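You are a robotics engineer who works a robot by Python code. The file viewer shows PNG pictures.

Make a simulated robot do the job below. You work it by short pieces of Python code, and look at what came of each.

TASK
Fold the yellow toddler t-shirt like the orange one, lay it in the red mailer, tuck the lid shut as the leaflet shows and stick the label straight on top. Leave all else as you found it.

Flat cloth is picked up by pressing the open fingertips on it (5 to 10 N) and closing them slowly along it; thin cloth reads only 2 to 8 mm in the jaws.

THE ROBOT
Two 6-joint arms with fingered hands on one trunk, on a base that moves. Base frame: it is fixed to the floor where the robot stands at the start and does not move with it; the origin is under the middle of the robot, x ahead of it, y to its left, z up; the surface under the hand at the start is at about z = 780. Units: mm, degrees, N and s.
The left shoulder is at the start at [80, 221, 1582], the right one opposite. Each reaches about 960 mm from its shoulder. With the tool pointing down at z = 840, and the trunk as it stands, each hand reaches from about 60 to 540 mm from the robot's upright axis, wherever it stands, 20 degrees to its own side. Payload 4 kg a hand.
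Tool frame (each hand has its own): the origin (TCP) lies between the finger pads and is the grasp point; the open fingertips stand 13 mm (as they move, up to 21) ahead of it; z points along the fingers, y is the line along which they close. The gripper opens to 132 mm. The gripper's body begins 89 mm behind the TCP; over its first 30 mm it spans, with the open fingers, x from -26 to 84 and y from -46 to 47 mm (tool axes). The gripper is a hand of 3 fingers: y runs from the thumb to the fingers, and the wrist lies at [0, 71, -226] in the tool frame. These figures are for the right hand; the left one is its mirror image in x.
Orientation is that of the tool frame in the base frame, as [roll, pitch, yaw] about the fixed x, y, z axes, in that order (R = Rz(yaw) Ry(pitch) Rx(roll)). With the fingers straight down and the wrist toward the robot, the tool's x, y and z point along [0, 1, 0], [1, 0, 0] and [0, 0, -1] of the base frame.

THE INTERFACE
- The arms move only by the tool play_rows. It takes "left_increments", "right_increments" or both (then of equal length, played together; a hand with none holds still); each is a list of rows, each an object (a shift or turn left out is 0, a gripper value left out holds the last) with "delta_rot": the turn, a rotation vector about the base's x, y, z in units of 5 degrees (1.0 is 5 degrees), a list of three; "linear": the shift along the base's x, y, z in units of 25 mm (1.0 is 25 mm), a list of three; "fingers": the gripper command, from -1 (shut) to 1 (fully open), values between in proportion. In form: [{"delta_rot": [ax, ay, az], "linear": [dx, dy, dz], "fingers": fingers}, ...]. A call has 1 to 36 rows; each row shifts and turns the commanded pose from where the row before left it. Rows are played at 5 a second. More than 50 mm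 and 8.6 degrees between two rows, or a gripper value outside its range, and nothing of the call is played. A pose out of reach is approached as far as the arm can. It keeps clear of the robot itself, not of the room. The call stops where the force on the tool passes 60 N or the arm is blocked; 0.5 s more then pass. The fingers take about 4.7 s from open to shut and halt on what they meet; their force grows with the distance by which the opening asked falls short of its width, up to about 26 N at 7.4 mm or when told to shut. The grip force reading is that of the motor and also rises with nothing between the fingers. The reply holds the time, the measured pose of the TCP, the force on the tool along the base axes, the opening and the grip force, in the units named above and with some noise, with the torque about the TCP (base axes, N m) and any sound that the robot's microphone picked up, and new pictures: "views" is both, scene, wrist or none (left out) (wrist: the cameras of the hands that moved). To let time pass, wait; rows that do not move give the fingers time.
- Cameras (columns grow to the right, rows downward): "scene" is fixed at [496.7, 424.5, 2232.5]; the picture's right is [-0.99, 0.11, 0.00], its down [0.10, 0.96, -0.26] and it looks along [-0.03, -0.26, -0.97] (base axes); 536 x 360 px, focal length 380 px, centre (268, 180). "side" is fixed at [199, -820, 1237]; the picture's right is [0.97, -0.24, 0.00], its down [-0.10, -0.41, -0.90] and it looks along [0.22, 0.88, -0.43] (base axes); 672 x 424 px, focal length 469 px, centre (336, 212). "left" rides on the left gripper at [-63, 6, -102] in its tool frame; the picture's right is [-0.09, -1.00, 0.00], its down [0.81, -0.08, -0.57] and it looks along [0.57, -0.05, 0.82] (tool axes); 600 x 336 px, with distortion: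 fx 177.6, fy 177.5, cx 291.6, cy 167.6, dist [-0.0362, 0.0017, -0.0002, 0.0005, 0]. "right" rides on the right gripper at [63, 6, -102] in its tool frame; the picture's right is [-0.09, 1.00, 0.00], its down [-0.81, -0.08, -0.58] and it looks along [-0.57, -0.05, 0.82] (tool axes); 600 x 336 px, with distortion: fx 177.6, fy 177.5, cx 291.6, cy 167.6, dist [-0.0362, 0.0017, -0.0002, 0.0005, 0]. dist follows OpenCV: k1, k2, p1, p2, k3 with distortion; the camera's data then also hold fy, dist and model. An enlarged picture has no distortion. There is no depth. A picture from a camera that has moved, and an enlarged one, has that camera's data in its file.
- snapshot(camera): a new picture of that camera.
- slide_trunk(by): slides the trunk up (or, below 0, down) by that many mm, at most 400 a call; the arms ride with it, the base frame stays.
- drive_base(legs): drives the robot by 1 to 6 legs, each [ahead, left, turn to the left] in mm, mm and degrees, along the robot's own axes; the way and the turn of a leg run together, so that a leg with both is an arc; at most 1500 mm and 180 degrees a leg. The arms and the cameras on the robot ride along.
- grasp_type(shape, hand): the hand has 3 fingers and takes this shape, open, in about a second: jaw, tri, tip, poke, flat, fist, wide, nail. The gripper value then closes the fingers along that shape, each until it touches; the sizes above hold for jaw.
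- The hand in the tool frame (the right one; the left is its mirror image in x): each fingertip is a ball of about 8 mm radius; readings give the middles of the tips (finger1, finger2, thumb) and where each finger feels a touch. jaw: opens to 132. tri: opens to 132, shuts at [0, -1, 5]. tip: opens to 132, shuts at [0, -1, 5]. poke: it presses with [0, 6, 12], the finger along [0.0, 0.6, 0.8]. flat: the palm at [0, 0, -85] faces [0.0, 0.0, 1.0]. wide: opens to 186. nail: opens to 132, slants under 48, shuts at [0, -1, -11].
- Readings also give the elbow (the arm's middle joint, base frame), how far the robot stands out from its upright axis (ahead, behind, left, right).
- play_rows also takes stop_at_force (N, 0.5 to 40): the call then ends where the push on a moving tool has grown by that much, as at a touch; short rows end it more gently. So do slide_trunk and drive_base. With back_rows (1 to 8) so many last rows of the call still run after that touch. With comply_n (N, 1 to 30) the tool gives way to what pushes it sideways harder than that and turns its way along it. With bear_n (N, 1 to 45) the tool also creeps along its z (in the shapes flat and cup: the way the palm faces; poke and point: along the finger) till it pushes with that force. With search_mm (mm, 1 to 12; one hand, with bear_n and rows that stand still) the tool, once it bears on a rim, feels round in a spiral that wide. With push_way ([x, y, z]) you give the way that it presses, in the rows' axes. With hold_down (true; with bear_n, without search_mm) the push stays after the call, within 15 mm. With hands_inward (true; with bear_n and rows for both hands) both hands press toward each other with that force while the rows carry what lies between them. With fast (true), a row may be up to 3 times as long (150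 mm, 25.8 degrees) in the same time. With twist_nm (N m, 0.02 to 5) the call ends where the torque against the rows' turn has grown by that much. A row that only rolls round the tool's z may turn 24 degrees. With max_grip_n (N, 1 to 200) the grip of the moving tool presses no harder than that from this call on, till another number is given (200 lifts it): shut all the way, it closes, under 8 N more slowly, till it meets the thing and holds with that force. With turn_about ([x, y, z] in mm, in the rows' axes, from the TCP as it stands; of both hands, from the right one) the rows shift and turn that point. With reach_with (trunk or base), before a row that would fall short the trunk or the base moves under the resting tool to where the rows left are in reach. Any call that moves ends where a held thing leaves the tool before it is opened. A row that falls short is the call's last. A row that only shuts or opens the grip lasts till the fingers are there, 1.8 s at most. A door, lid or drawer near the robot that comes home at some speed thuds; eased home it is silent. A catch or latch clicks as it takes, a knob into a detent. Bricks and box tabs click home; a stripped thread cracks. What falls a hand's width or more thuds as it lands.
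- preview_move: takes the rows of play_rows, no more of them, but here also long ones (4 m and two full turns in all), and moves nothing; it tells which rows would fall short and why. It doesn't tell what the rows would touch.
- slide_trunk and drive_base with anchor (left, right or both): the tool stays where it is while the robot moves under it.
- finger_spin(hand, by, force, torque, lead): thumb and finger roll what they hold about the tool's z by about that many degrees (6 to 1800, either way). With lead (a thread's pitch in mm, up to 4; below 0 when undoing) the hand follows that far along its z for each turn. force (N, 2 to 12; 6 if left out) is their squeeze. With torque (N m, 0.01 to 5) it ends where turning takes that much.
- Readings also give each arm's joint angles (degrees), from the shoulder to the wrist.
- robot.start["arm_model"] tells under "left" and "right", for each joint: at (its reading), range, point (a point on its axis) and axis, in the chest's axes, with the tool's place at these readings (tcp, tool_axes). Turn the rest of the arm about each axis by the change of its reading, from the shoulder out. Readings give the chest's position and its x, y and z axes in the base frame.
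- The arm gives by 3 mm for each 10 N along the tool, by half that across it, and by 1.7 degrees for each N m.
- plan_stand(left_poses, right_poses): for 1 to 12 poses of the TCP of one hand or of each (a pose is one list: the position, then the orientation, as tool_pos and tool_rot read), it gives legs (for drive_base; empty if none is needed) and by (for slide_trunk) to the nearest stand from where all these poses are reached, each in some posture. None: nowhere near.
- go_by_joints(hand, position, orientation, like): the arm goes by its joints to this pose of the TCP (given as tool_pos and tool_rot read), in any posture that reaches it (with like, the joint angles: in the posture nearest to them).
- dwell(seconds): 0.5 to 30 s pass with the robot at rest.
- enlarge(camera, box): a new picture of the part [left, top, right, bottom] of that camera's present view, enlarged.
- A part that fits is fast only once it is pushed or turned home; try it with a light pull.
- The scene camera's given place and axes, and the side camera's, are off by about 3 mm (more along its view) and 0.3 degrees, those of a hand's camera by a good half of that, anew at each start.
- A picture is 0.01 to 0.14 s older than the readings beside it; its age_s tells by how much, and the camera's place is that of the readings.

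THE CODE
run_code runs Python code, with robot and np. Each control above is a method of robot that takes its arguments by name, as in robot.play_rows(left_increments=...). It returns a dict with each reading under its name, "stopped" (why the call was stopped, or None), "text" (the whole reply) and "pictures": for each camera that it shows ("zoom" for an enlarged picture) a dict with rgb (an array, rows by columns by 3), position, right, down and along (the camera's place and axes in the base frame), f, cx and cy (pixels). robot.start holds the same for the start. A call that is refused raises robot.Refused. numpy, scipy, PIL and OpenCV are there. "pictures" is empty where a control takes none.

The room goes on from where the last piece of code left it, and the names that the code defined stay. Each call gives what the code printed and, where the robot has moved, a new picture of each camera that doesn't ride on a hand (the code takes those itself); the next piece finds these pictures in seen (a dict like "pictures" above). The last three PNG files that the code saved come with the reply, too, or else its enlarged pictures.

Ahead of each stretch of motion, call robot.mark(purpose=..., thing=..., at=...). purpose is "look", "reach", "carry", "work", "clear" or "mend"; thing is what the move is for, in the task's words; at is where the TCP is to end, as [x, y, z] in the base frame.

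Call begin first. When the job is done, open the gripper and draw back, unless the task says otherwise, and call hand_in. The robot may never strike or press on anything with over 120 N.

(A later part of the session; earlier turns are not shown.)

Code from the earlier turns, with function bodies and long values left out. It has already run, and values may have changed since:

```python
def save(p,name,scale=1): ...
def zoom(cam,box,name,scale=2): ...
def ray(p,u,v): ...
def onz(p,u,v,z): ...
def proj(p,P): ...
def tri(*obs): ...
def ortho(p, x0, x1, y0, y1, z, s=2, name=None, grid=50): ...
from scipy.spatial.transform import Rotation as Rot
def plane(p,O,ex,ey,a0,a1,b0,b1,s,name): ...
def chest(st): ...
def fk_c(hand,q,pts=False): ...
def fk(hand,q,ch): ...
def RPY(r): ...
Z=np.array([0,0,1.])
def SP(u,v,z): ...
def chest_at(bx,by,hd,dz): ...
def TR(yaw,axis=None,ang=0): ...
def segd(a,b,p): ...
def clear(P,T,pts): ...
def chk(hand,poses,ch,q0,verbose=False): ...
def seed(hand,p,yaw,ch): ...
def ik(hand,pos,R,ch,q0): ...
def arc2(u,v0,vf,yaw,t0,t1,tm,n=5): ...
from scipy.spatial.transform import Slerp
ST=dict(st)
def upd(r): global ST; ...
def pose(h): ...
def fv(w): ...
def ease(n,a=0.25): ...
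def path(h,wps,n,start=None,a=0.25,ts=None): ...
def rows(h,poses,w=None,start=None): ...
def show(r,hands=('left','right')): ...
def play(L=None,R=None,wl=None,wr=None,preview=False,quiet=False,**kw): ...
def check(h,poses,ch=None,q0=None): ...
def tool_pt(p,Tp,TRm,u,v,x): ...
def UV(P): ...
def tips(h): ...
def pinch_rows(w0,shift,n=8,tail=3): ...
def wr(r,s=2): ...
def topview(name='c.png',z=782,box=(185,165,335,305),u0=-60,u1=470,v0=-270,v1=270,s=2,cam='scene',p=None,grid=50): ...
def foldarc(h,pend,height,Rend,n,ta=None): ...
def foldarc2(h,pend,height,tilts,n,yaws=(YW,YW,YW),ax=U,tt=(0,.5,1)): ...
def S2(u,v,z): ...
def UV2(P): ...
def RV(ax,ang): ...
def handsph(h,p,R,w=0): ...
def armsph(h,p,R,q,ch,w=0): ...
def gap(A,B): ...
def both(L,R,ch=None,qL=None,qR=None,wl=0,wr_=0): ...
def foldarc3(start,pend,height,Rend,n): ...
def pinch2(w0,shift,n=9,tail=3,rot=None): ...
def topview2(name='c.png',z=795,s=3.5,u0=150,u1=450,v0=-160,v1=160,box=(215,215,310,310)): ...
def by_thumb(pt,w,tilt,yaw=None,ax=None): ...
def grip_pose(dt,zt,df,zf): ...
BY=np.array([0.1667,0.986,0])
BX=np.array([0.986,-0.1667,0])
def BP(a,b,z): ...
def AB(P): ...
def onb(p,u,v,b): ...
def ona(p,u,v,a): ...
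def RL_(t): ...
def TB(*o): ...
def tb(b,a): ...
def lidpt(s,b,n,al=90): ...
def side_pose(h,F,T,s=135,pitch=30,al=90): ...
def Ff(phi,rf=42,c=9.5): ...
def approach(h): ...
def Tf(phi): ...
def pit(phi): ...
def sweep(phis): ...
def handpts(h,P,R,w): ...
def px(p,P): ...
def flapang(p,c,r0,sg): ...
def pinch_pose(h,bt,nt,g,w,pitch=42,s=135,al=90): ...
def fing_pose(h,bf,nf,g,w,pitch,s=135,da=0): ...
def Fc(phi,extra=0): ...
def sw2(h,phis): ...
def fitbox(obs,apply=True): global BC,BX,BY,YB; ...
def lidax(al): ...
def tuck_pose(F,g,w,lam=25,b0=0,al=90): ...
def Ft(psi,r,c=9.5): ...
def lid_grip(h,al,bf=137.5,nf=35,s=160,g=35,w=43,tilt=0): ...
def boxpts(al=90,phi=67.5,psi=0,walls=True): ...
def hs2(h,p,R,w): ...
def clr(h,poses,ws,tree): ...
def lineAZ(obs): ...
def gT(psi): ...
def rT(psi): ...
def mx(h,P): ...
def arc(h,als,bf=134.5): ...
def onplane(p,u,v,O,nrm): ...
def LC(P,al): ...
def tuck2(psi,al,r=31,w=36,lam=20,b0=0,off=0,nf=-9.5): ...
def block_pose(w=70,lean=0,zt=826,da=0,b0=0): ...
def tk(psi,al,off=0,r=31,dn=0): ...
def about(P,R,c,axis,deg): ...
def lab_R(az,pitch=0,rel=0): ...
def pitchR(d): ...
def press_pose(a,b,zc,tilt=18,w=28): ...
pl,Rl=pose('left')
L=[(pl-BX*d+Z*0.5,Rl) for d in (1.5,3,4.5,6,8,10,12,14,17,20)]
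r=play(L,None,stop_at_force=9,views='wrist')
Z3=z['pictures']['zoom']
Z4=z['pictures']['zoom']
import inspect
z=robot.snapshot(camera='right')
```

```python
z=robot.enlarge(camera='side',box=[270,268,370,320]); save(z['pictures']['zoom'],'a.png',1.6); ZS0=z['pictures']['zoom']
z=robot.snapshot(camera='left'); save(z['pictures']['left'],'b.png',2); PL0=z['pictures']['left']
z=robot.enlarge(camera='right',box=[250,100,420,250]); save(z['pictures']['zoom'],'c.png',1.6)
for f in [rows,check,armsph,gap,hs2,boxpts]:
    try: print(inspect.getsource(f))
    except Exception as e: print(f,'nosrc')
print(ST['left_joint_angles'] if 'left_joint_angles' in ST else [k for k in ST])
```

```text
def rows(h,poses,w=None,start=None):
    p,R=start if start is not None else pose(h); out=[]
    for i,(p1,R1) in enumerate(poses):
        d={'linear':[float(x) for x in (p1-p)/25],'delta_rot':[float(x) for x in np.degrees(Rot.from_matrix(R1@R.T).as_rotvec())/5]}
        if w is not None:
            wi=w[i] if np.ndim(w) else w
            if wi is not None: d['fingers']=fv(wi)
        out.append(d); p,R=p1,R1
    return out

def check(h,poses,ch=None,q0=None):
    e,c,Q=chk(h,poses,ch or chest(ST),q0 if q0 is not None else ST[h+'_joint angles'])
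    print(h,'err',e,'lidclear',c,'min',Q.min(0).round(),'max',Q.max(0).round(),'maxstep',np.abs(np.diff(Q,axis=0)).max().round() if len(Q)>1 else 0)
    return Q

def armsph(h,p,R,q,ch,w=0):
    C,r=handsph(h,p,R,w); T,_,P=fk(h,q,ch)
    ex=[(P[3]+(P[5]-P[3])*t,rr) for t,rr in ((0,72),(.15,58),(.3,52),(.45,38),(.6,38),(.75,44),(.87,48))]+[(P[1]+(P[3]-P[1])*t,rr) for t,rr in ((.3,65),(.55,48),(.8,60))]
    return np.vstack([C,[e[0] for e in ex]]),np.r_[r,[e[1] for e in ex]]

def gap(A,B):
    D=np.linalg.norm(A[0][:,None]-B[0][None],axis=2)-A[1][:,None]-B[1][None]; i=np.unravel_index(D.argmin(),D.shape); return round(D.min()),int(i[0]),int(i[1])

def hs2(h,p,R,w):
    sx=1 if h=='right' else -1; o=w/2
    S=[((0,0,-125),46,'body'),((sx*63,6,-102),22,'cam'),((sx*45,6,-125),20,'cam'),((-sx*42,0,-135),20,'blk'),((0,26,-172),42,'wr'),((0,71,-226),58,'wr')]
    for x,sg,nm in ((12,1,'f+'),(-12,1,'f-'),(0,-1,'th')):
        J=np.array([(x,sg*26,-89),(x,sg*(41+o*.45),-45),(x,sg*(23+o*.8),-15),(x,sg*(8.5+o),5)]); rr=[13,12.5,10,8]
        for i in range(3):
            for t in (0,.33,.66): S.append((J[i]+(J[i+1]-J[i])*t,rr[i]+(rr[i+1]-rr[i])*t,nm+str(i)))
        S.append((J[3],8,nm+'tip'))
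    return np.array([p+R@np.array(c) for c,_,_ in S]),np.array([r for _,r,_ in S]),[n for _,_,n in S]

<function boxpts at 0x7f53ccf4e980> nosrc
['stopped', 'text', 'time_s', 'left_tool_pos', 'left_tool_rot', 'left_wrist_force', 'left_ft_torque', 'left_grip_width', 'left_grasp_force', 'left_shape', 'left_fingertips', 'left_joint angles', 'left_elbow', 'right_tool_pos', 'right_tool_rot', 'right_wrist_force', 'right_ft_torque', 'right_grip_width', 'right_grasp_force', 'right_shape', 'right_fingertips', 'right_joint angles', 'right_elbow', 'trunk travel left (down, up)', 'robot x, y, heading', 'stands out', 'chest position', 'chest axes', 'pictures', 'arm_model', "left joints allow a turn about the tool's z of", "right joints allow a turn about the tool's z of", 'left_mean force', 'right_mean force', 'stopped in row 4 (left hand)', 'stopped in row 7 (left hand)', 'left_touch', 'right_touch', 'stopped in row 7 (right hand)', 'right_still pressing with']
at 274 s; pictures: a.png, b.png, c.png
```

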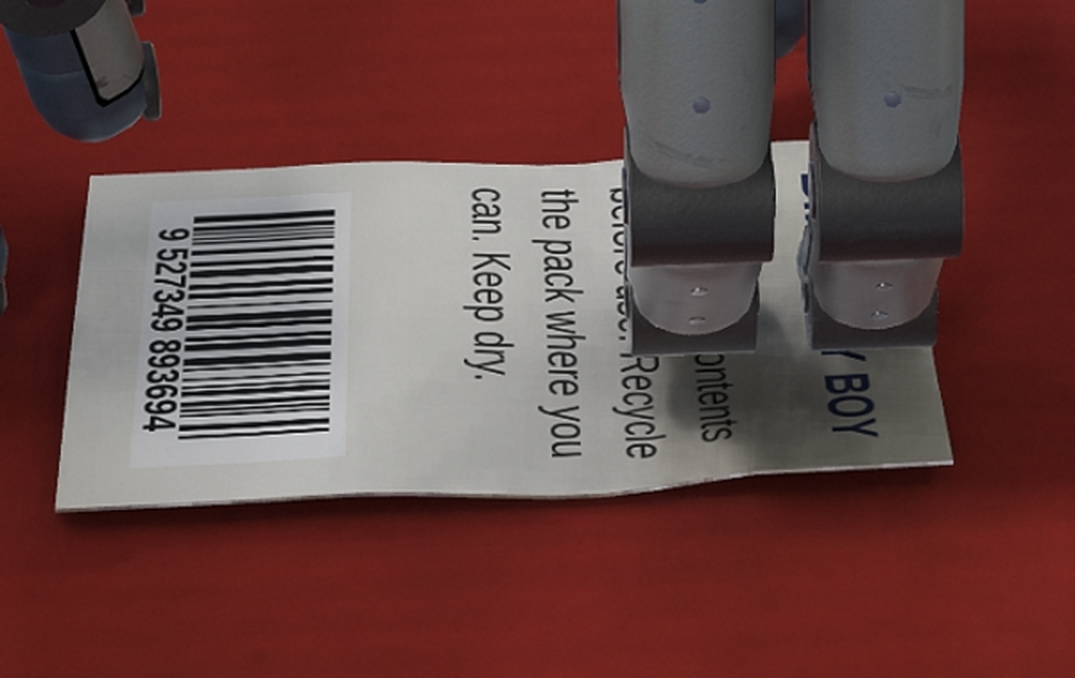

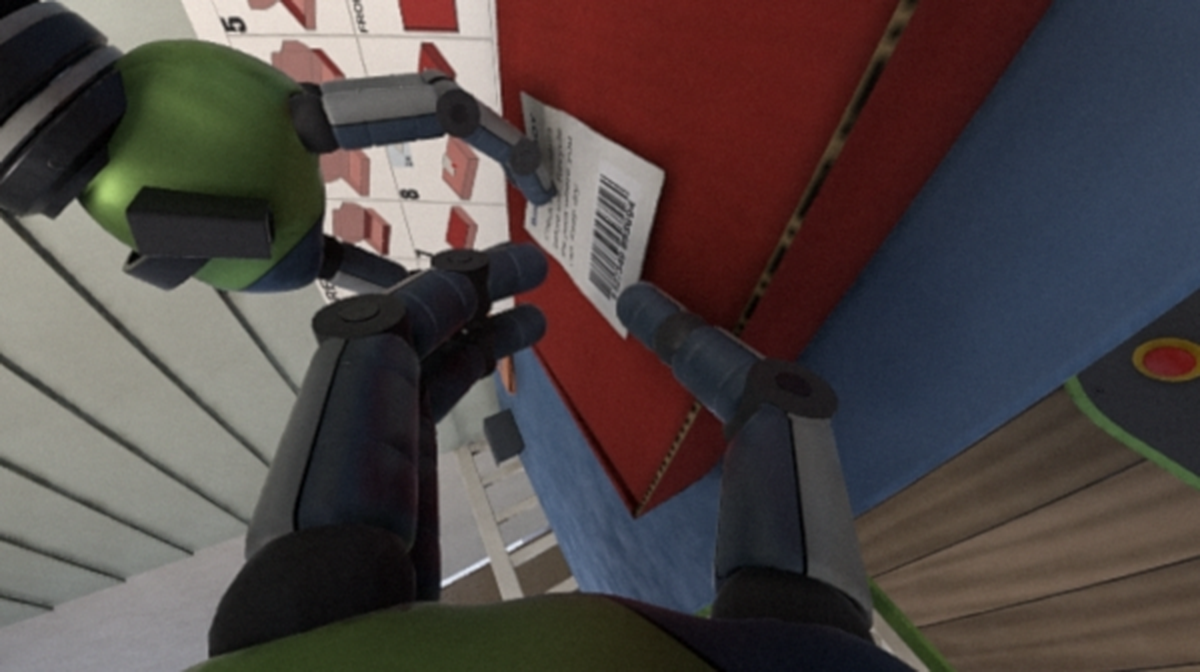

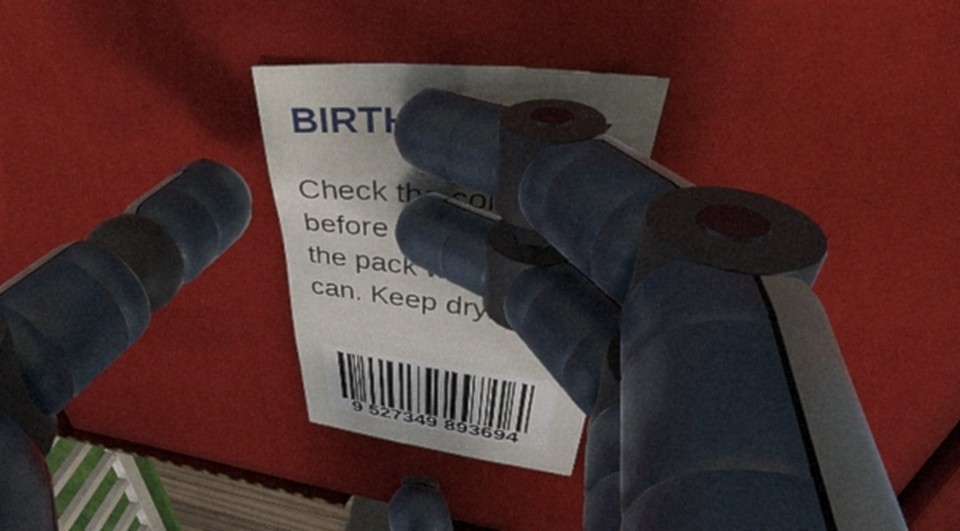

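```python
def lpress(a,b,zc,az=70,tilt=20,w=23):
    t=np.radians(tilt); u=BX*np.cos(np.radians(az))+BY*np.sin(np.radians(az))
    y=u*np.cos(t)-Z*np.sin(t); z=-u*np.sin(t)-Z*np.cos(t); R=np.stack([np.cross(y,z),y,z],1)
    return BP(a,b,zc)-R@np.array([0,w/2+8,5]),R
T3=boxpts(-0.7,90,90)
pL,RL=pose('left'); pR,RR=pose('right')
for az in (50,70,90):
    tgt=lpress(-10,102,866,az)
    mid=(pL+np.array([0,0,28])+BY*25-BX*5, Slerp([0,1],Rot.from_matrix([RL,tgt[1]]))(0.08).as_matrix())
    mid2=(BP(-35,85,900), Slerp([0,1],Rot.from_matrix([RL,tgt[1]]))(0.55).as_matrix())
    L=path('left',[mid,mid2,tgt],20)
    print(az,mx('left',L))
    QL,QR=both(L,[(pR,RR)]*len(L),wl=23,wr_=28)
    clr('left',L,23,T3)
    for a in (45,0,-45):
        for w in (40,):
            Rp=press_pose(a,-19.5-w/2-8,854,0,w)
            both([tgt],[Rp],qL=QL[-1],wl=23,wr_=w)
print(ST['left_joint angles'],ST['right_joint angles'])
```

```text
50 (np.float64(6.1), np.float64(14.1))
left err 68.2 lidclear 13 min [ -66.  -20.    0.   97.  -20. -115.   55.] max [ -5.  -1.   0. 127.  55. -96.  76.] maxstep 7.0
right err 0.0 lidclear 16 min [-16.   0.   0.  98.  55. -80. 106.] max [-16.   0.   0.  98.  55. -80. 106.] maxstep 0.0
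gap (20, 1, 0) 12
left 10th1 19th2 31th2 36th2 38thtip 38thtip 39thtip 39thtip 39thtip 39thtip 39thtip 39thtip 39thtip 37thtip 33f+tip 27f+tip 23f+tip 19f+tip 16f-tip 15f-tip
left err 68.2 lidclear 13 min [  -5.   -1.    0.   97.   55. -115.   76.] max [  -5.   -1.    0.   97.   55. -115.   76.] maxstep 0
right err 0.0 lidclear 10 min [-22.   4.   0.  98.  36. -85. 115.] max [-22.   4.   0.  98.  36. -85. 115.] maxstep 0
gap (31, 1, 0) 0
left err 68.2 lidclear 13 min [  -5.   -1.    0.   97.   55. -115.   76.] max [  -5.   -1.    0.   97.   55. -115.   76.] maxstep 0
right err 0.0 lidclear 54 min [-25.  -2.   0. 105.  36. -84. 118.] max [-25.  -2.   0. 105.  36. -84. 118.] maxstep 0
gap (36, 7, 7) 0
left err 68.2 lidclear 13 min [  -5.   -1.    0.   97.   55. -115.   76.] max [  -5.   -1.    0.   97.   55. -115.   76.] maxstep 0
right err 0.0 lidclear 99 min [-28.  -9.   0. 111.  35. -82. 121.] max [-28.  -9.   0. 111.  35. -82. 121.] maxstep 0
gap (22, 7, 7) 0
70 (np.float64(6.6), np.float64(14.2))
left err 9.5 lidclear 27 min [ -66.  -20.    0.  101.  -20. -115.   63.] max [  3.  -2.   0. 128.  61. -96.  86.] maxstep 7.0
right err 0.0 lidclear 16 min [-16.   0.   0.  98.  55. -80. 106.] max [-16.   0.   0.  98.  55. -80. 106.] maxstep 0.0
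gap (26, 1, 0) 11
left 10th1 20th2 31th2 36th2 38thtip 38thtip 39thtip 39thtip 39thtip 39thtip 39thtip 39thtip 38thtip 37f+tip 32f+tip 27f+tip 22f+tip 19f+tip 16f-tip 15f-tip
left err 3.2 lidclear 27 min [   3.   -2.    0.  101.   61. -115.   86.] max [   3.   -2.    0.  101.   61. -115.   86.] maxstep 0
right err 0.0 lidclear 10 min [-22.   4.   0.  98.  36. -85. 115.] max [-22.   4.   0.  98.  36. -85. 115.] maxstep 0
gap (54, 1, 0) 0
left err 3.2 lidclear 27 min [   3.   -2.    0.  101.   61. -115.   86.] max [   3.   -2.    0.  101.   61. -115.   86.] maxstep 0
right err 0.0 lidclear 54 min [-25.  -2.   0. 105.  36. -84. 118.] max [-25.  -2.   0. 105.  36. -84. 118.] maxstep 0
gap (23, 7, 7) 0
left err 3.2 lidclear 27 min [   3.   -2.    0.  101.   61. -115.   86.] max [   3.   -2.    0.  101.   61. -115.   86.] maxstep 0
right err 0.0 lidclear 99 min [-28.  -9.   0. 111.  35. -82. 121.] max [-28.  -9.   0. 111.  35. -82. 121.] maxstep 0
gap (20, 7, 7) 0
90 (np.float64(7.3), np.float64(14.4))
left err 0.0 lidclear 59 min [ -66.  -21.    0.  108.  -20. -105.   70.] max [  5.  -8.   0. 128.  61. -95.  95.] maxstep 7.0
right err 0.0 lidclear 16 min [-16.   0.   0.  98.  55. -80. 106.] max [-16.   0.   0.  98.  55. -80. 106.] maxstep 0.0
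gap (29, 7, 7) 19
left 10th1 20th2 32th2 36th2 38thtip 38thtip 38thtip 39thtip 39thtip 39thtip 39thtip 39thtip 39thtip 36f+tip 31f+tip 26f+tip 22f+tip 18f+tip 16f+tip 15f-tip
left err 0.0 lidclear 59 min [   5.   -8.    0.  108.   61. -100.   95.] max [   5.   -8.    0.  108.   61. -100.   95.] maxstep 0
right err 0.0 lidclear 10 min [-22.   4.   0.  98.  36. -85. 115.] max [-22.   4.   0.  98.  36. -85. 115.] maxstep 0
gap (42, 7, 7) 0
left err 0.0 lidclear 59 min [   5.   -8.    0.  108.   61. -100.   95.] max [   5.   -8.    0.  108.   61. -100.   95.] maxstep 0
right err 0.0 lidclear 54 min [-25.  -2.   0. 105.  36. -84. 118.] max [-25.  -2.   0. 105.  36. -84. 118.] maxstep 0
gap (16, 7, 7) 0
left err 0.0 lidclear 59 min [   5.   -8.    0.  108.   61. -100.   95.] max [   5.   -8.    0.  108.   61. -100.   95.] maxstep 0
right err 0.0 lidclear 99 min [-28.  -9.   0. 111.  35. -82. 121.] max [-28.  -9.   0. 111.  35. -82. 121.] maxstep 0
gap (27, 7, 7) 0
[-67.4, -16.5, 0.0, 112.6, -21.2, -95.0, 71.6] [-16.2, -0.4, 0.0, 98.7, 55.1, -80.3, 105.8]
at 274 s; pictures: none, as the robot has not moved
```

```python
for az,tl in ((70,32),(85,32)):
    tgt=lpress(-10,102,864,az,tl)
    mid=(pL+np.array([0,0,26])+BY*25-BX*3, Slerp([0,1],Rot.from_matrix([RL,tgt[1]]))(0.08).as_matrix())
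    mid2=(BP(-35,78,896), Slerp([0,1],Rot.from_matrix([RL,tgt[1]]))(0.6).as_matrix())
    L=path('left',[mid,mid2,tgt],18)
    print(az,mx('left',L))
    QL,QR=both(L,[(pR,RR)]*len(L),wl=23,wr_=28)
    clr('left',L,23,T3)
    for a in (45,0,-45):
        Rp=press_pose(a,-19.5-20-8,854,0,40)
        both([tgt],[Rp],qL=QL[-1],wl=23,wr_=40)
    play(L=L,preview=True)
```

```text
70 (np.float64(7.9), np.float64(14.5))
left err 23.7 lidclear 23 min [ -66.  -20.    0.   94.  -20. -115.   62.] max [  7.  -1.   0. 127.  71. -96.  84.] maxstep 8.0
right err 0.0 lidclear 16 min [-16.   0.   0.  98.  55. -80. 106.] max [-16.   0.   0.  98.  55. -80. 106.] maxstep 0.0
gap (26, 1, 0) 9
left 11th1 22th2 33th2 36thtip 37thtip 37thtip 37thtip 38thtip 38thtip 38thtip 39thtip 34f+tip 30f+tip 25f+tip 20f+tip 16f+tip 14f+tip 12f-tip
left err 19.9 lidclear 23 min [   7.   -1.    0.   94.   71. -115.   84.] max [   7.   -1.    0.   94.   71. -115.   84.] maxstep 0
right err 0.0 lidclear 10 min [-22.   4.   0.  98.  36. -85. 115.] max [-22.   4.   0.  98.  36. -85. 115.] maxstep 0
gap (58, 10, 7) 0
left err 19.9 lidclear 23 min [   7.   -1.    0.   94.   71. -115.   84.] max [   7.   -1.    0.   94.   71. -115.   84.] maxstep 0
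right err 0.0 lidclear 54 min [-25.  -2.   0. 105.  36. -84. 118.] max [-25.  -2.   0. 105.  36. -84. 118.] maxstep 0
gap (27, 10, 7) 0
left err 19.9 lidclear 23 min [   7.   -1.    0.   94.   71. -115.   84.] max [   7.   -1.    0.   94.   71. -115.   84.] maxstep 0
right err 0.0 lidclear 99 min [-28.  -9.   0. 111.  35. -82. 121.] max [-28.  -9.   0. 111.  35. -82. 121.] maxstep 0
gap (28, 10, 7) 0
left hand would fall short: row 11, 12, 13, 14, 15, 17 (row 11: joint 5 at its end (1 is at the shoulder); short by 6.0 mm and 7.0 degrees; the last pose is in reach with the trunk moved by 100.0 mm; with reach_with the robot looks for a place from which the rows are in reach)
left fingertips at the last pose, as now bent (base frame): [[330.0, -153.0, 864.0], [309.0, -141.0, 864.0], [302.0, -176.0, 886.0]]
85 (np.float64(8.3), np.float64(14.4))
left err 0.0 lidclear 51 min [ -66.  -20.    0.   99.  -20. -111.   66.] max [ 11.  -5.   0. 128.  72. -95.  89.] maxstep 8.0
right err 0.0 lidclear 16 min [-16.   0.   0.  98.  55. -80. 106.] max [-16.   0.   0.  98.  55. -80. 106.] maxstep 0.0
gap (32, 1, 0) 8
left 11th1 23th2 33th2 36thtip 36thtip 37thtip 37thtip 38thtip 38thtip 38thtip 38f+tip 34f+tip 29f+tip 24f+tip 20f+tip 16f+tip 14f+tip 12f-tip
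left err 0.0 lidclear 51 min [  11.   -5.    0.   99.   72. -108.   89.] max [  11.   -5.    0.   99.   72. -108.   89.] maxstep 0
right err 0.0 lidclear 10 min [-22.   4.   0.  98.  36. -85. 115.] max [-22.   4.   0.  98.  36. -85. 115.] maxstep 0
gap (50, 10, 7) 0
left err 0.0 lidclear 51 min [  11.   -5.    0.   99.   72. -108.   89.] max [  11.   -5.    0.   99.   72. -108.   89.] maxstep 0
right err 0.0 lidclear 54 min [-25.  -2.   0. 105.  36. -84. 118.] max [-25.  -2.   0. 105.  36. -84. 118.] maxstep 0
gap (22, 10, 7) 0
left err 0.0 lidclear 51 min [  11.   -5.    0.   99.   72. -108.   89.] max [  11.   -5.    0.   99.   72. -108.   89.] maxstep 0
right err 0.0 lidclear 99 min [-28.  -9.   0. 111.  35. -82. 121.] max [-28.  -9.   0. 111.  35. -82. 121.] maxstep 0
gap (31, 10, 7) 0
every row is in reach
left fingertips at the last pose, as now bent (base frame): [[331.0, -150.0, 864.0], [308.0, -144.0, 864.0], [310.0, -180.0, 886.0]]
at 274 s; pictures: scene, side
```

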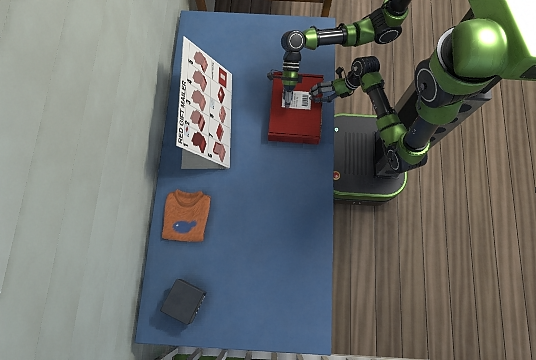

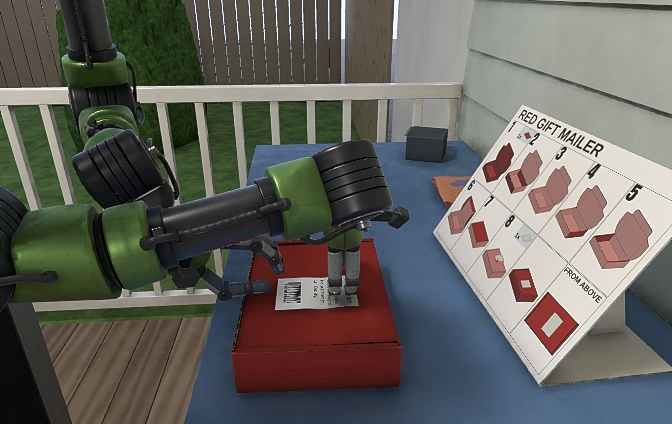

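```python
tgt=lpress(-10,106,858,85,28,w=14)
mid=(pL+np.array([0,0,26])+BY*25-BX*3, Slerp([0,1],Rot.from_matrix([RL,tgt[1]]))(0.08).as_matrix())
mid2=(BP(-35,78,896), Slerp([0,1],Rot.from_matrix([RL,tgt[1]]))(0.6).as_matrix())
L=path('left',[mid,mid2,tgt],18)
print(mx('left',L)); QL,QR=both(L,[(pR,RR)]*len(L),wl=23,wr_=28); clr('left',L,14,T3)
r=play(L=L,preview=True)
if 'every row' in r['text']:
    robot.mark(purpose='reach',thing='red mailer (steady it while the label is pressed on)',at=[float(x) for x in tgt[0]])
    play(L=L,wl=[23,23,23,23]+[14]*14)
    print([AB(t).round(1) for t in tips('left')])
    z=robot.enlarge(camera='side',box=[240,235,420,350]); save(z['pictures']['zoom'],'a.png',1.4)
```

```text
(np.float64(8.1), np.float64(14.5))
left err 0.0 lidclear 51 min [ -66.  -20.    0.  100.  -20. -110.   68.] max [ 11.  -6.   0. 127.  68. -95.  88.] maxstep 7.0
right err 0.0 lidclear 16 min [-16.   0.   0.  98.  55. -80. 106.] max [-16.   0.   0.  98.  55. -80. 106.] maxstep 0.0
gap (29, 1, 0) 8
left 13th1 25th1 36th2 39th2 40thtip 40thtip 39thtip 39thtip 39thtip 39thtip 38thtip 34f+tip 28f+tip 22f+tip 16f+tip 12f+tip 9f+tip 6f-tip
every row is in reach
left fingertips at the last pose, as now bent (base frame): [[333.0, -142.0, 855.0], [309.0, -136.0, 856.0], [311.0, -173.0, 876.0]]
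t 277.8 stopped: None
left [317.1, -153.1, 869.6] [-152.1, 0.2, 164.3] F [-0.4, 1.1, 1.3] w 13.1 g 0.1
right [348.1, -256.0, 865.0] [-162.3, -0.6, -10.6] F [-3.0, 0.1, 21.8] w 29.2 g 0.1
  > right_still pressing with: 22
  > right_touch: [[14.2, 20.6, 14.5], [-7.9, 20.8, 14.4], -]
  > left joints allow a turn about the tool's z of: [10.0, -80.0]
[array([  1.9, 104.6, 857.5]), array([-22.1, 107. , 857.3]), array([-11.8,  80. , 873.1])]
at 278 s; pictures: scene, side, a.png
```

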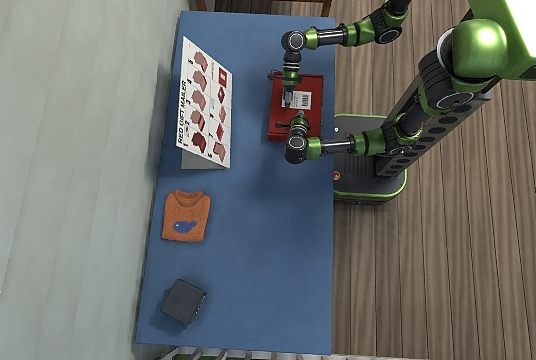

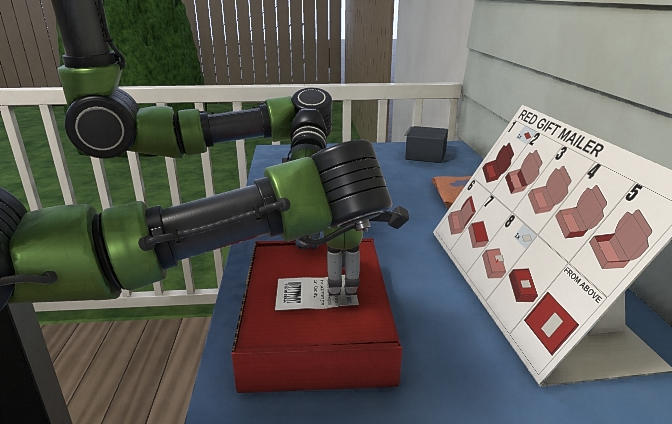

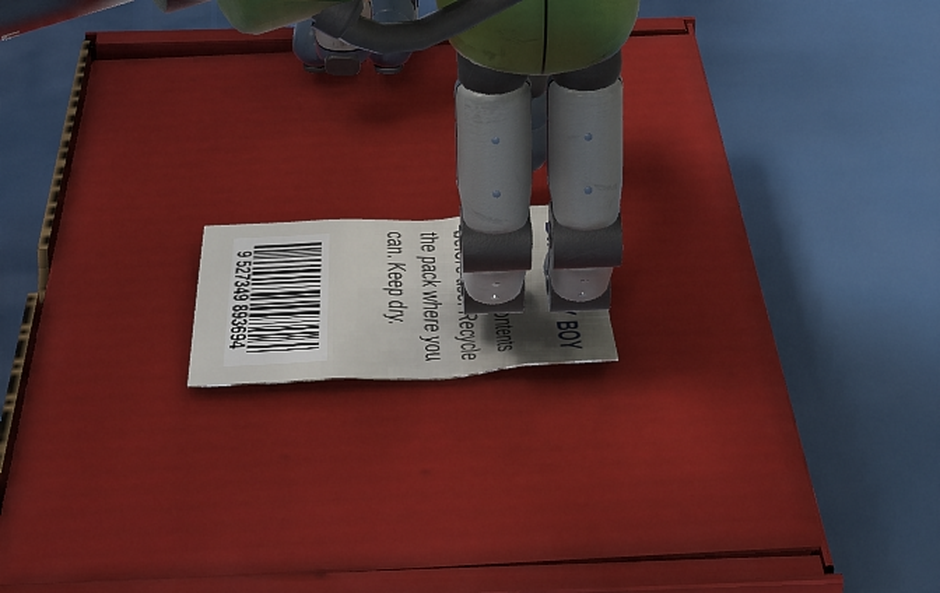

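```python
z=robot.enlarge(camera='side',box=[215,235,327,400]); save(z['pictures']['zoom'],'a.png',2)
z=robot.enlarge(camera='scene',box=[285,65,345,150]); save(z['pictures']['zoom'],'b.png',2)
z=robot.snapshot(camera='left'); save(z['pictures']['left'],'c.png',2)
```

```text
at 278 s; pictures: a.png, b.png, c.png
```

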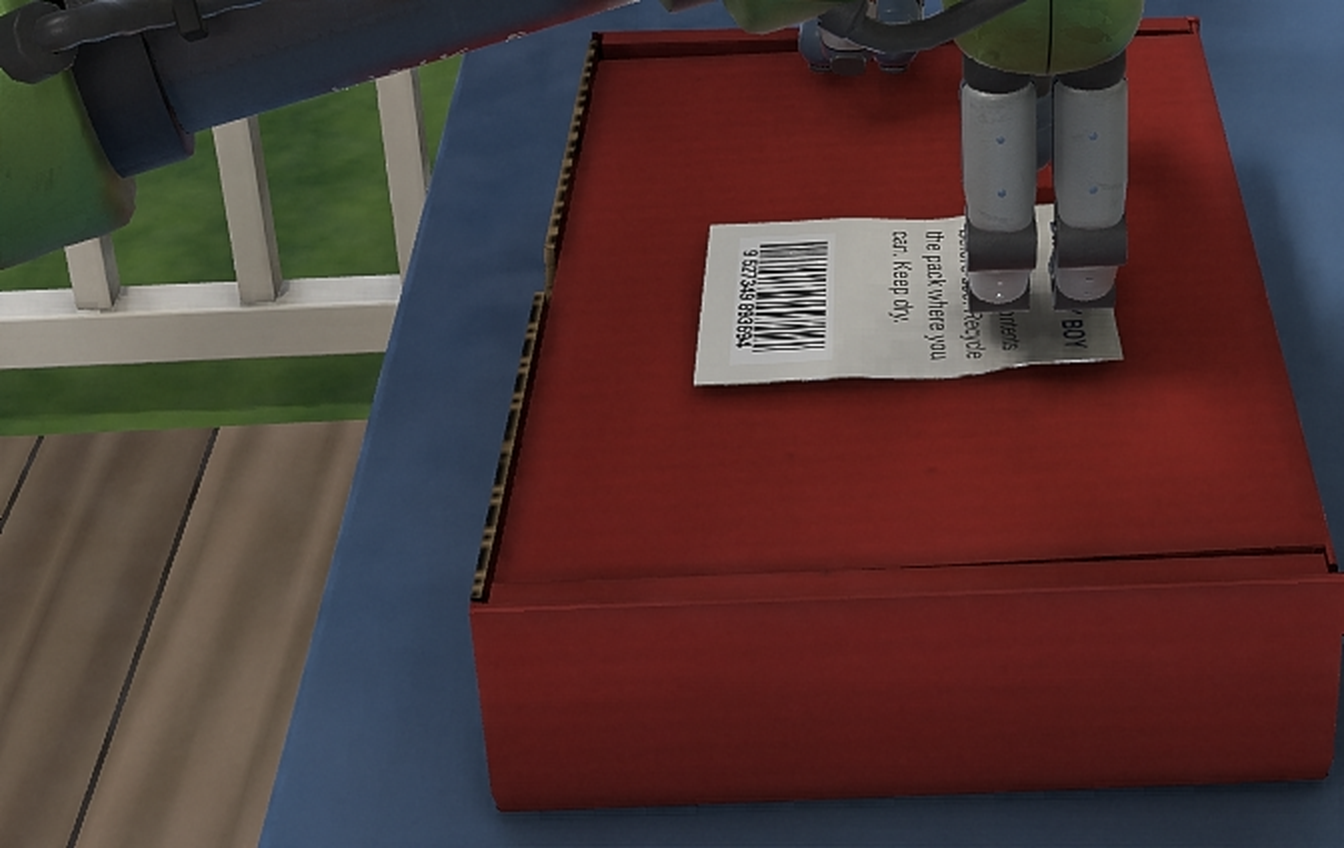

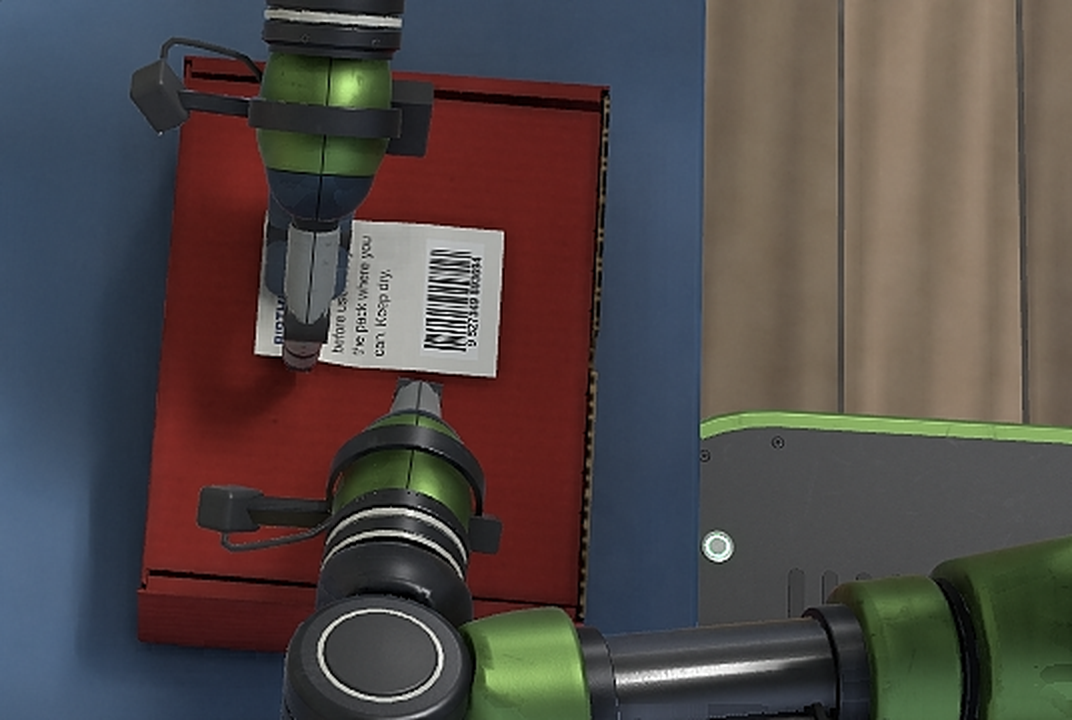

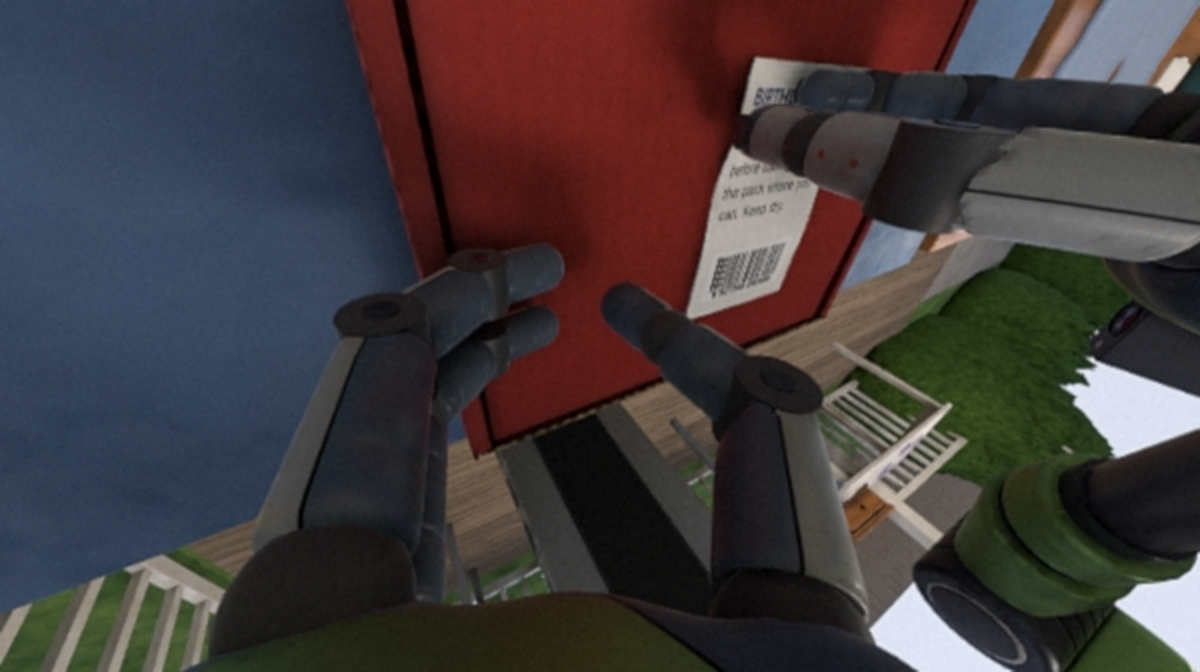

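```python
robot.mark(purpose='work',thing='red mailer (steady it)',at=[float(x) for x in pose('left')[0]-np.array([0,0,6])])
r=upd(robot.play_rows(left_increments=[{'linear':[0,0,0]}]*3,bear_n=14,push_way=[0,0,-1],hold_down=True)); show(r)
print([AB(t).round(1) for t in tips('left')])
pL,RL=pose('left')
# next: right hand hops to the middle of the label, centre line
tgt=press_pose(0,-19.5,859,18)
pR,RR=pose('right')
R_=path('right',[(pR+np.array([0,0,9])-BX*4,RR),(tgt[0]+np.array([0,0,6])+BX*10,tgt[1]),tgt],6)
both([(pL,RL)]*len(R_),R_,wl=13,wr_=28); clr('right',R_,28,T3)
```

```text
t 279.1 stopped: None
left [317.0, -152.0, 861.4] [-152.2, 0.3, 164.2] F [-0.9, 2.5, 6.2] w 13.9 g 0.0
right [348.0, -256.2, 865.6] [-162.3, -0.7, -10.6] F [-2.4, -1.1, 22.7] w 27.7 g 0.1
  > left_mean force: [-0.5, 2.08, 3.77]
  > left_still pressing with: 14
  > left_touch: [[-12.0, 17.6, 11.3], [11.2, 16.7, 11.1], -]
  > right_mean force: [-2.38, -0.5, 21.88]
  > right_still pressing with: 22
  > right_touch: [[13.8, 20.4, 14.4], [-8.8, 20.5, 15.7], -]
  > left joints allow a turn about the tool's z of: [10.0, -80.0]
[array([  2. , 105.9, 851.3]), array([-21. , 107.4, 851.4]), array([-12.2,  81.1, 864.8])]
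left err 0.0 lidclear 52 min [  11.   -6.    0.   99.   68. -107.   86.] max [  11.   -6.    0.   99.   68. -107.   86.] maxstep 0.0
right err 0.0 lidclear 19 min [-18.  -5.   0.  99.  55. -81. 106.] max [-16.  -0.   0. 104.  55. -79. 108.] maxstep 2.0
gap (22, 7, 7) 5
right 8f+tip 12f+tip 13f+tip 13f+tip 11f+tip 7f+tip
at 279 s; pictures: scene, side
```

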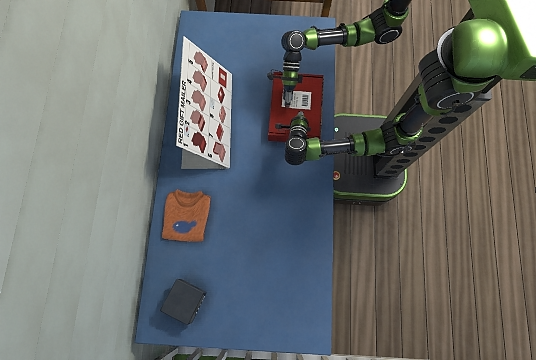

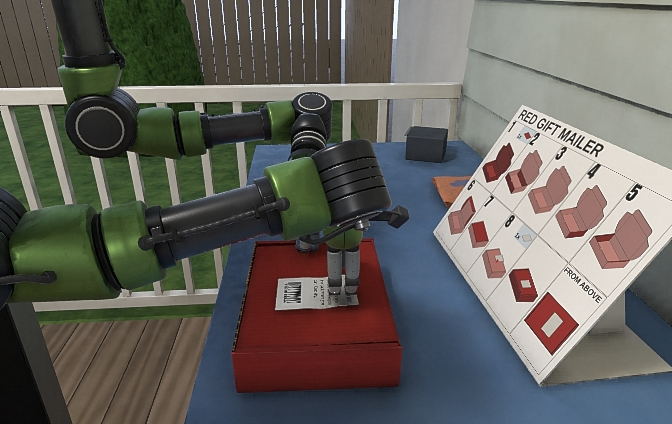

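```python
tgt=press_pose(0,-19.5,865,18)
R_=path('right',[(pR+np.array([0,0,13])-BX*1,RR),(tgt[0]+np.array([0,0,5])+BX*14,tgt[1]),tgt],7,ts=[0,.35,.72,1])
print([AB(p).round(1) for p,_ in R_])
robot.mark(purpose='work',thing='label (press it on)',at=[float(x) for x in press_pose(0,-19.5,853,18)[0]])
play(R=R_)
print([AB(t).round(1) for t in tips('right')], AB(tgt[0]).round(1), AB(pose('right')[0]).round(1))
z=robot.enlarge(camera='side',box=[270,268,370,320]); save(z['pictures']['zoom'],'a.png',1.6); ZS1=z['pictures']['zoom']
z=robot.enlarge(camera='right',box=[220,50,420,250]); save(z['pictures']['zoom'],'b.png',1.6)
z=robot.enlarge(camera='left',box=[320,0,450,170]); save(z['pictures']['zoom'],'c.png',1.6)
```

```text
[array([ 38.7,   0.2, 869.3]), array([ 38.3,   0.2, 876.2]), array([ 36.1,   0.2, 879.4]), array([ 24.1,  -0. , 881.1]), array([ 12. ,  -0.1, 881.4]), array([  3.4,  -0.1, 878.6]), array([  0. ,  -0.1, 876.6])]
t 282.0 stopped: None
left [317.3, -153.3, 862.5] [-152.2, 0.3, 164.2] F [-4.2, 0.4, 15.7] w 13.8 g 0.0
right [309.4, -249.0, 866.1] [-161.8, 0.5, -10.5] F [0.7, 0.1, 0.6] w 28.4 g 0.1
  > left_still pressing with: 14
  > left_touch: [[-11.7, 16.6, 12.1], [11.2, 18.1, 11.7], -]
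  > right joints allow a turn about the tool's z of: [50.0, -50.0]
[array([ 11.1, -19.2, 854.9]), array([-12.3, -17.8, 853.2]), array([ -0.5,  22.7, 869.9])] [  0.   -0.1 876.6] [ -0.5   0.1 866.1]
at 282 s; pictures: scene, side, a.png, b.png, c.png
```

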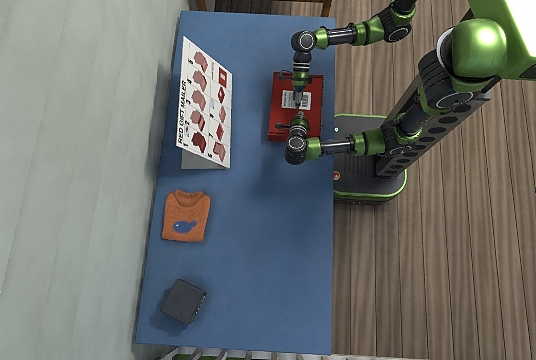

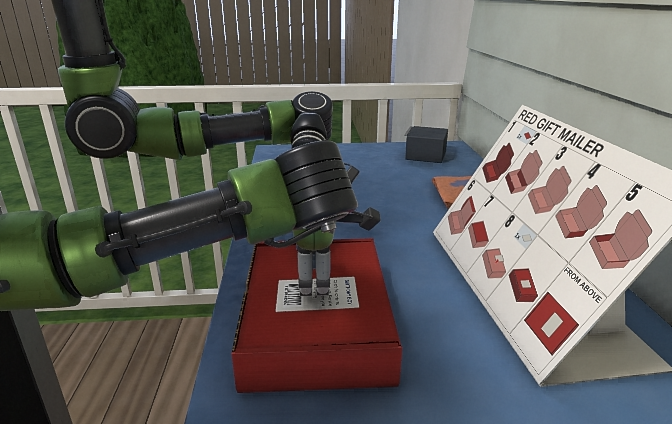

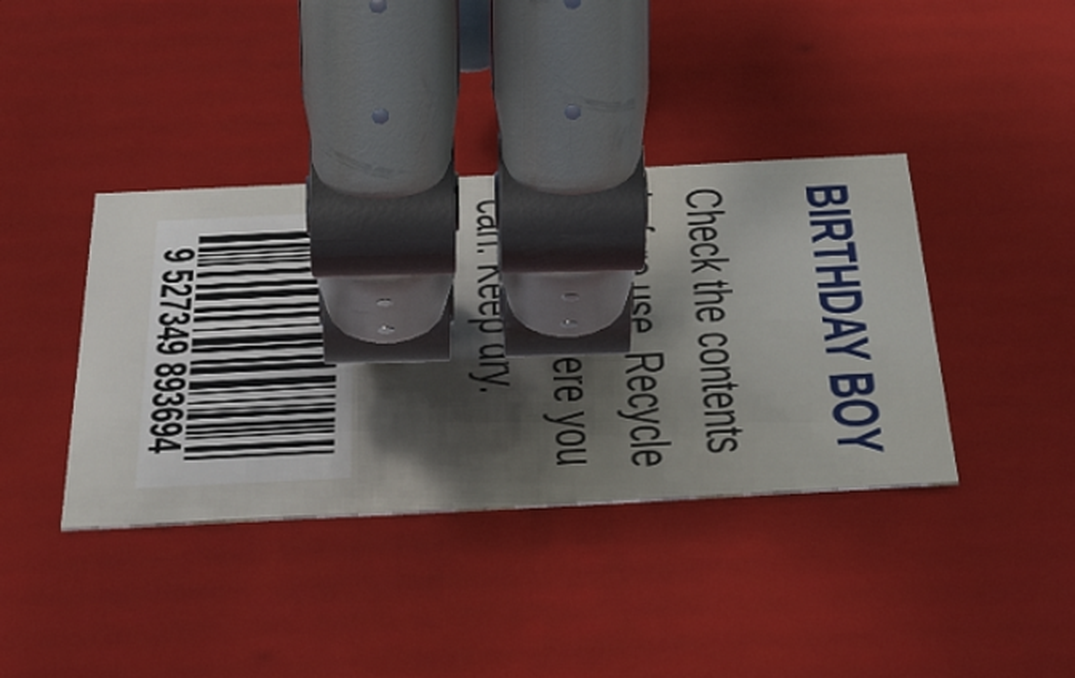

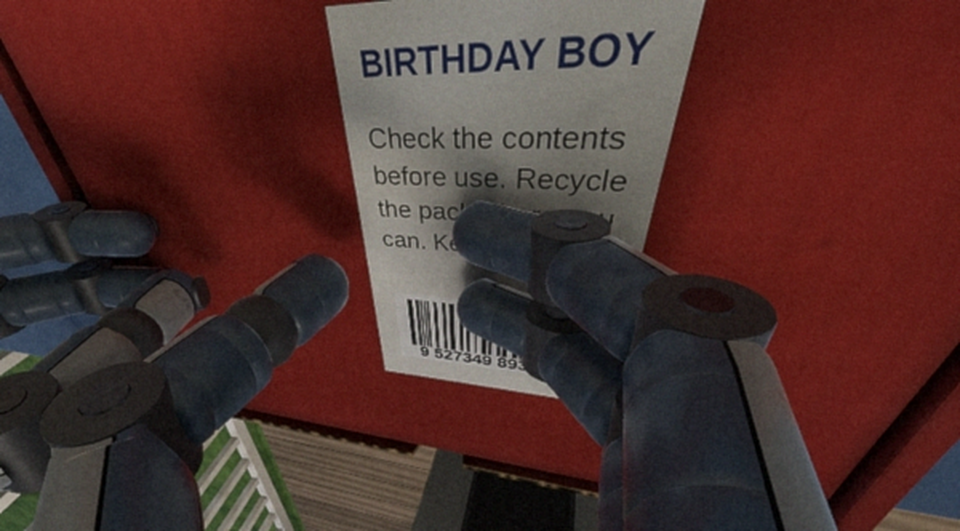

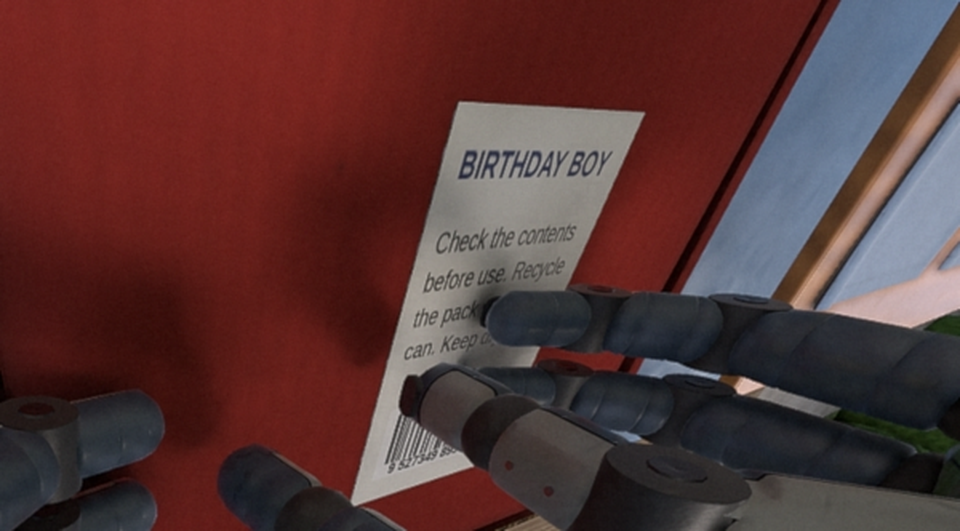

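```python
r=upd(robot.play_rows(right_increments=[{'linear':[0,0,0]}]*5,bear_n=15,push_way=[0,0,-1],hold_down=True)); show(r)
print([AB(t).round(1) for t in tips('right')])
z=robot.enlarge(camera='side',box=[270,268,370,320]); save(z['pictures']['zoom'],'a.png',1.6); ZS2=z['pictures']['zoom']
z=robot.enlarge(camera='left',box=[320,0,450,170]); save(z['pictures']['zoom'],'c.png',1.6)
```

```text
t 283.7 stopped: None
left [317.1, -153.9, 863.2] [-152.2, 0.5, 164.2] F [-2.1, -1.3, 14.3] w 14.3 g 0.0
right [309.8, -250.4, 862.8] [-161.7, 0.4, -10.9] F [-2.6, -3.1, 16.4] w 28.4 g 0.1
  > left_mean force: [-2.58, -0.7, 14.49]
  > left_still pressing with: 14
  > left_touch: [[-12.8, 18.5, 12.6], [10.9, 19.5, 13.2], -]
  > right_mean force: [-1.9, -3.32, 11.98]
  > right_still pressing with: 15
  > right_touch: [[16.0, 18.5, 13.5], [-6.5, 19.2, 13.3], -]
  > right joints allow a turn about the tool's z of: [50.0, -60.0]
[array([ 12.5, -18.1, 853.7]), array([-12.1, -19.2, 852.3]), array([  0.3,  21.4, 866.6])]
at 284 s; pictures: scene, side, a.png, c.png
```

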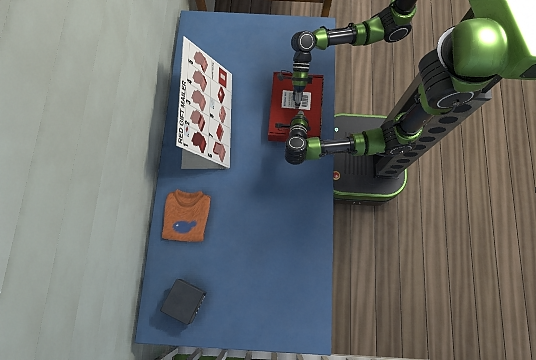

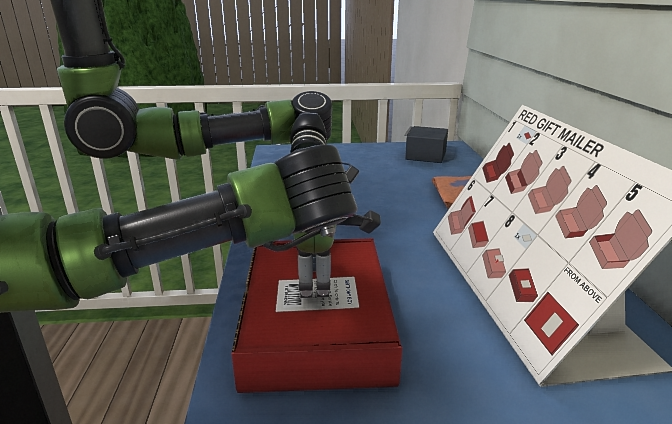

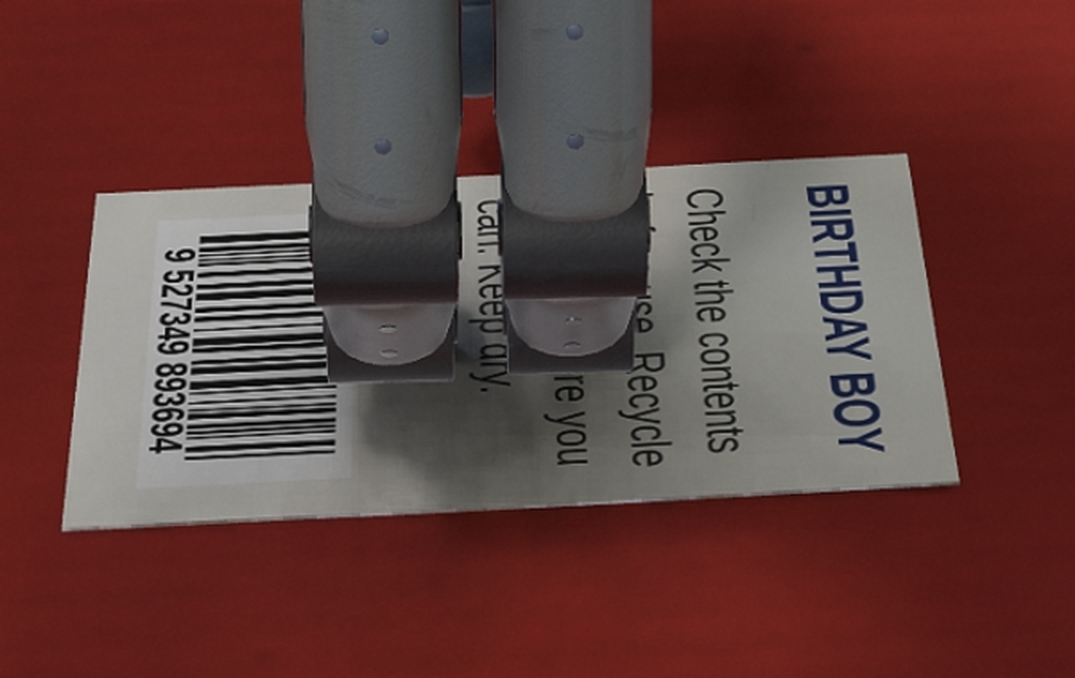

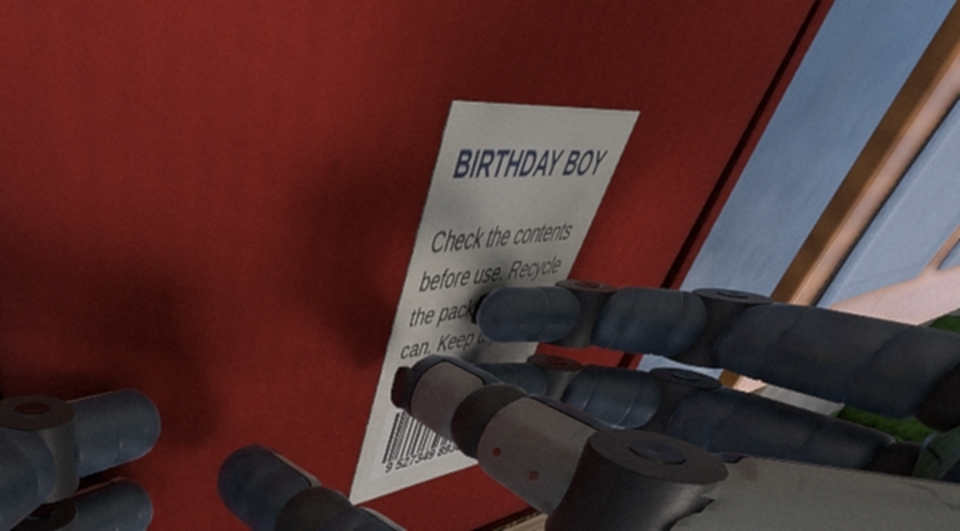

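```python
robot.mark(purpose='work',thing='label (smooth it down to its near end)',at=[float(x) for x in press_pose(-42,-19.5,852,18)[0]])
steps=[2,5,7,7,7,7,5,2]
rw=[{'linear':[float(x) for x in -BX*s/25]} for s in steps]
r=upd(robot.play_rows(right_increments=rw,bear_n=8,push_way=[0,0,-1],hold_down=True)); show(r)
print([AB(t).round(1) for t in tips('right')])
z=robot.enlarge(camera='side',box=[270,268,370,320]); save(z['pictures']['zoom'],'a.png',1.6); ZS3=z['pictures']['zoom']
z=robot.enlarge(camera='scene',box=[255,65,330,150]); save(z['pictures']['zoom'],'b.png',1.6)
```

```text
t 285.9 stopped: None
left [317.5, -153.3, 863.0] [-152.2, 0.4, 164.2] F [-3.1, 0.4, 14.5] w 13.8 g 0.0
right [269.3, -242.1, 864.9] [-161.8, 0.2, -10.8] F [2.8, -1.7, 6.6] w 28.4 g 0.1
  > left_still pressing with: 14
  > left_touch: [[-13.0, 18.7, 11.8], [9.8, 16.6, 13.3], -]
  > right_still pressing with: 8
  > right_touch: [[16.1, 22.2, 15.6], -, -]
  > right joints allow a turn about the tool's z of: [50.0, -60.0]
[array([-29.7, -20.1, 852.4]), array([-53.3, -21.1, 850.7]), array([-41.1,  22. , 868.7])]
at 286 s; pictures: scene, side, a.png, b.png
```

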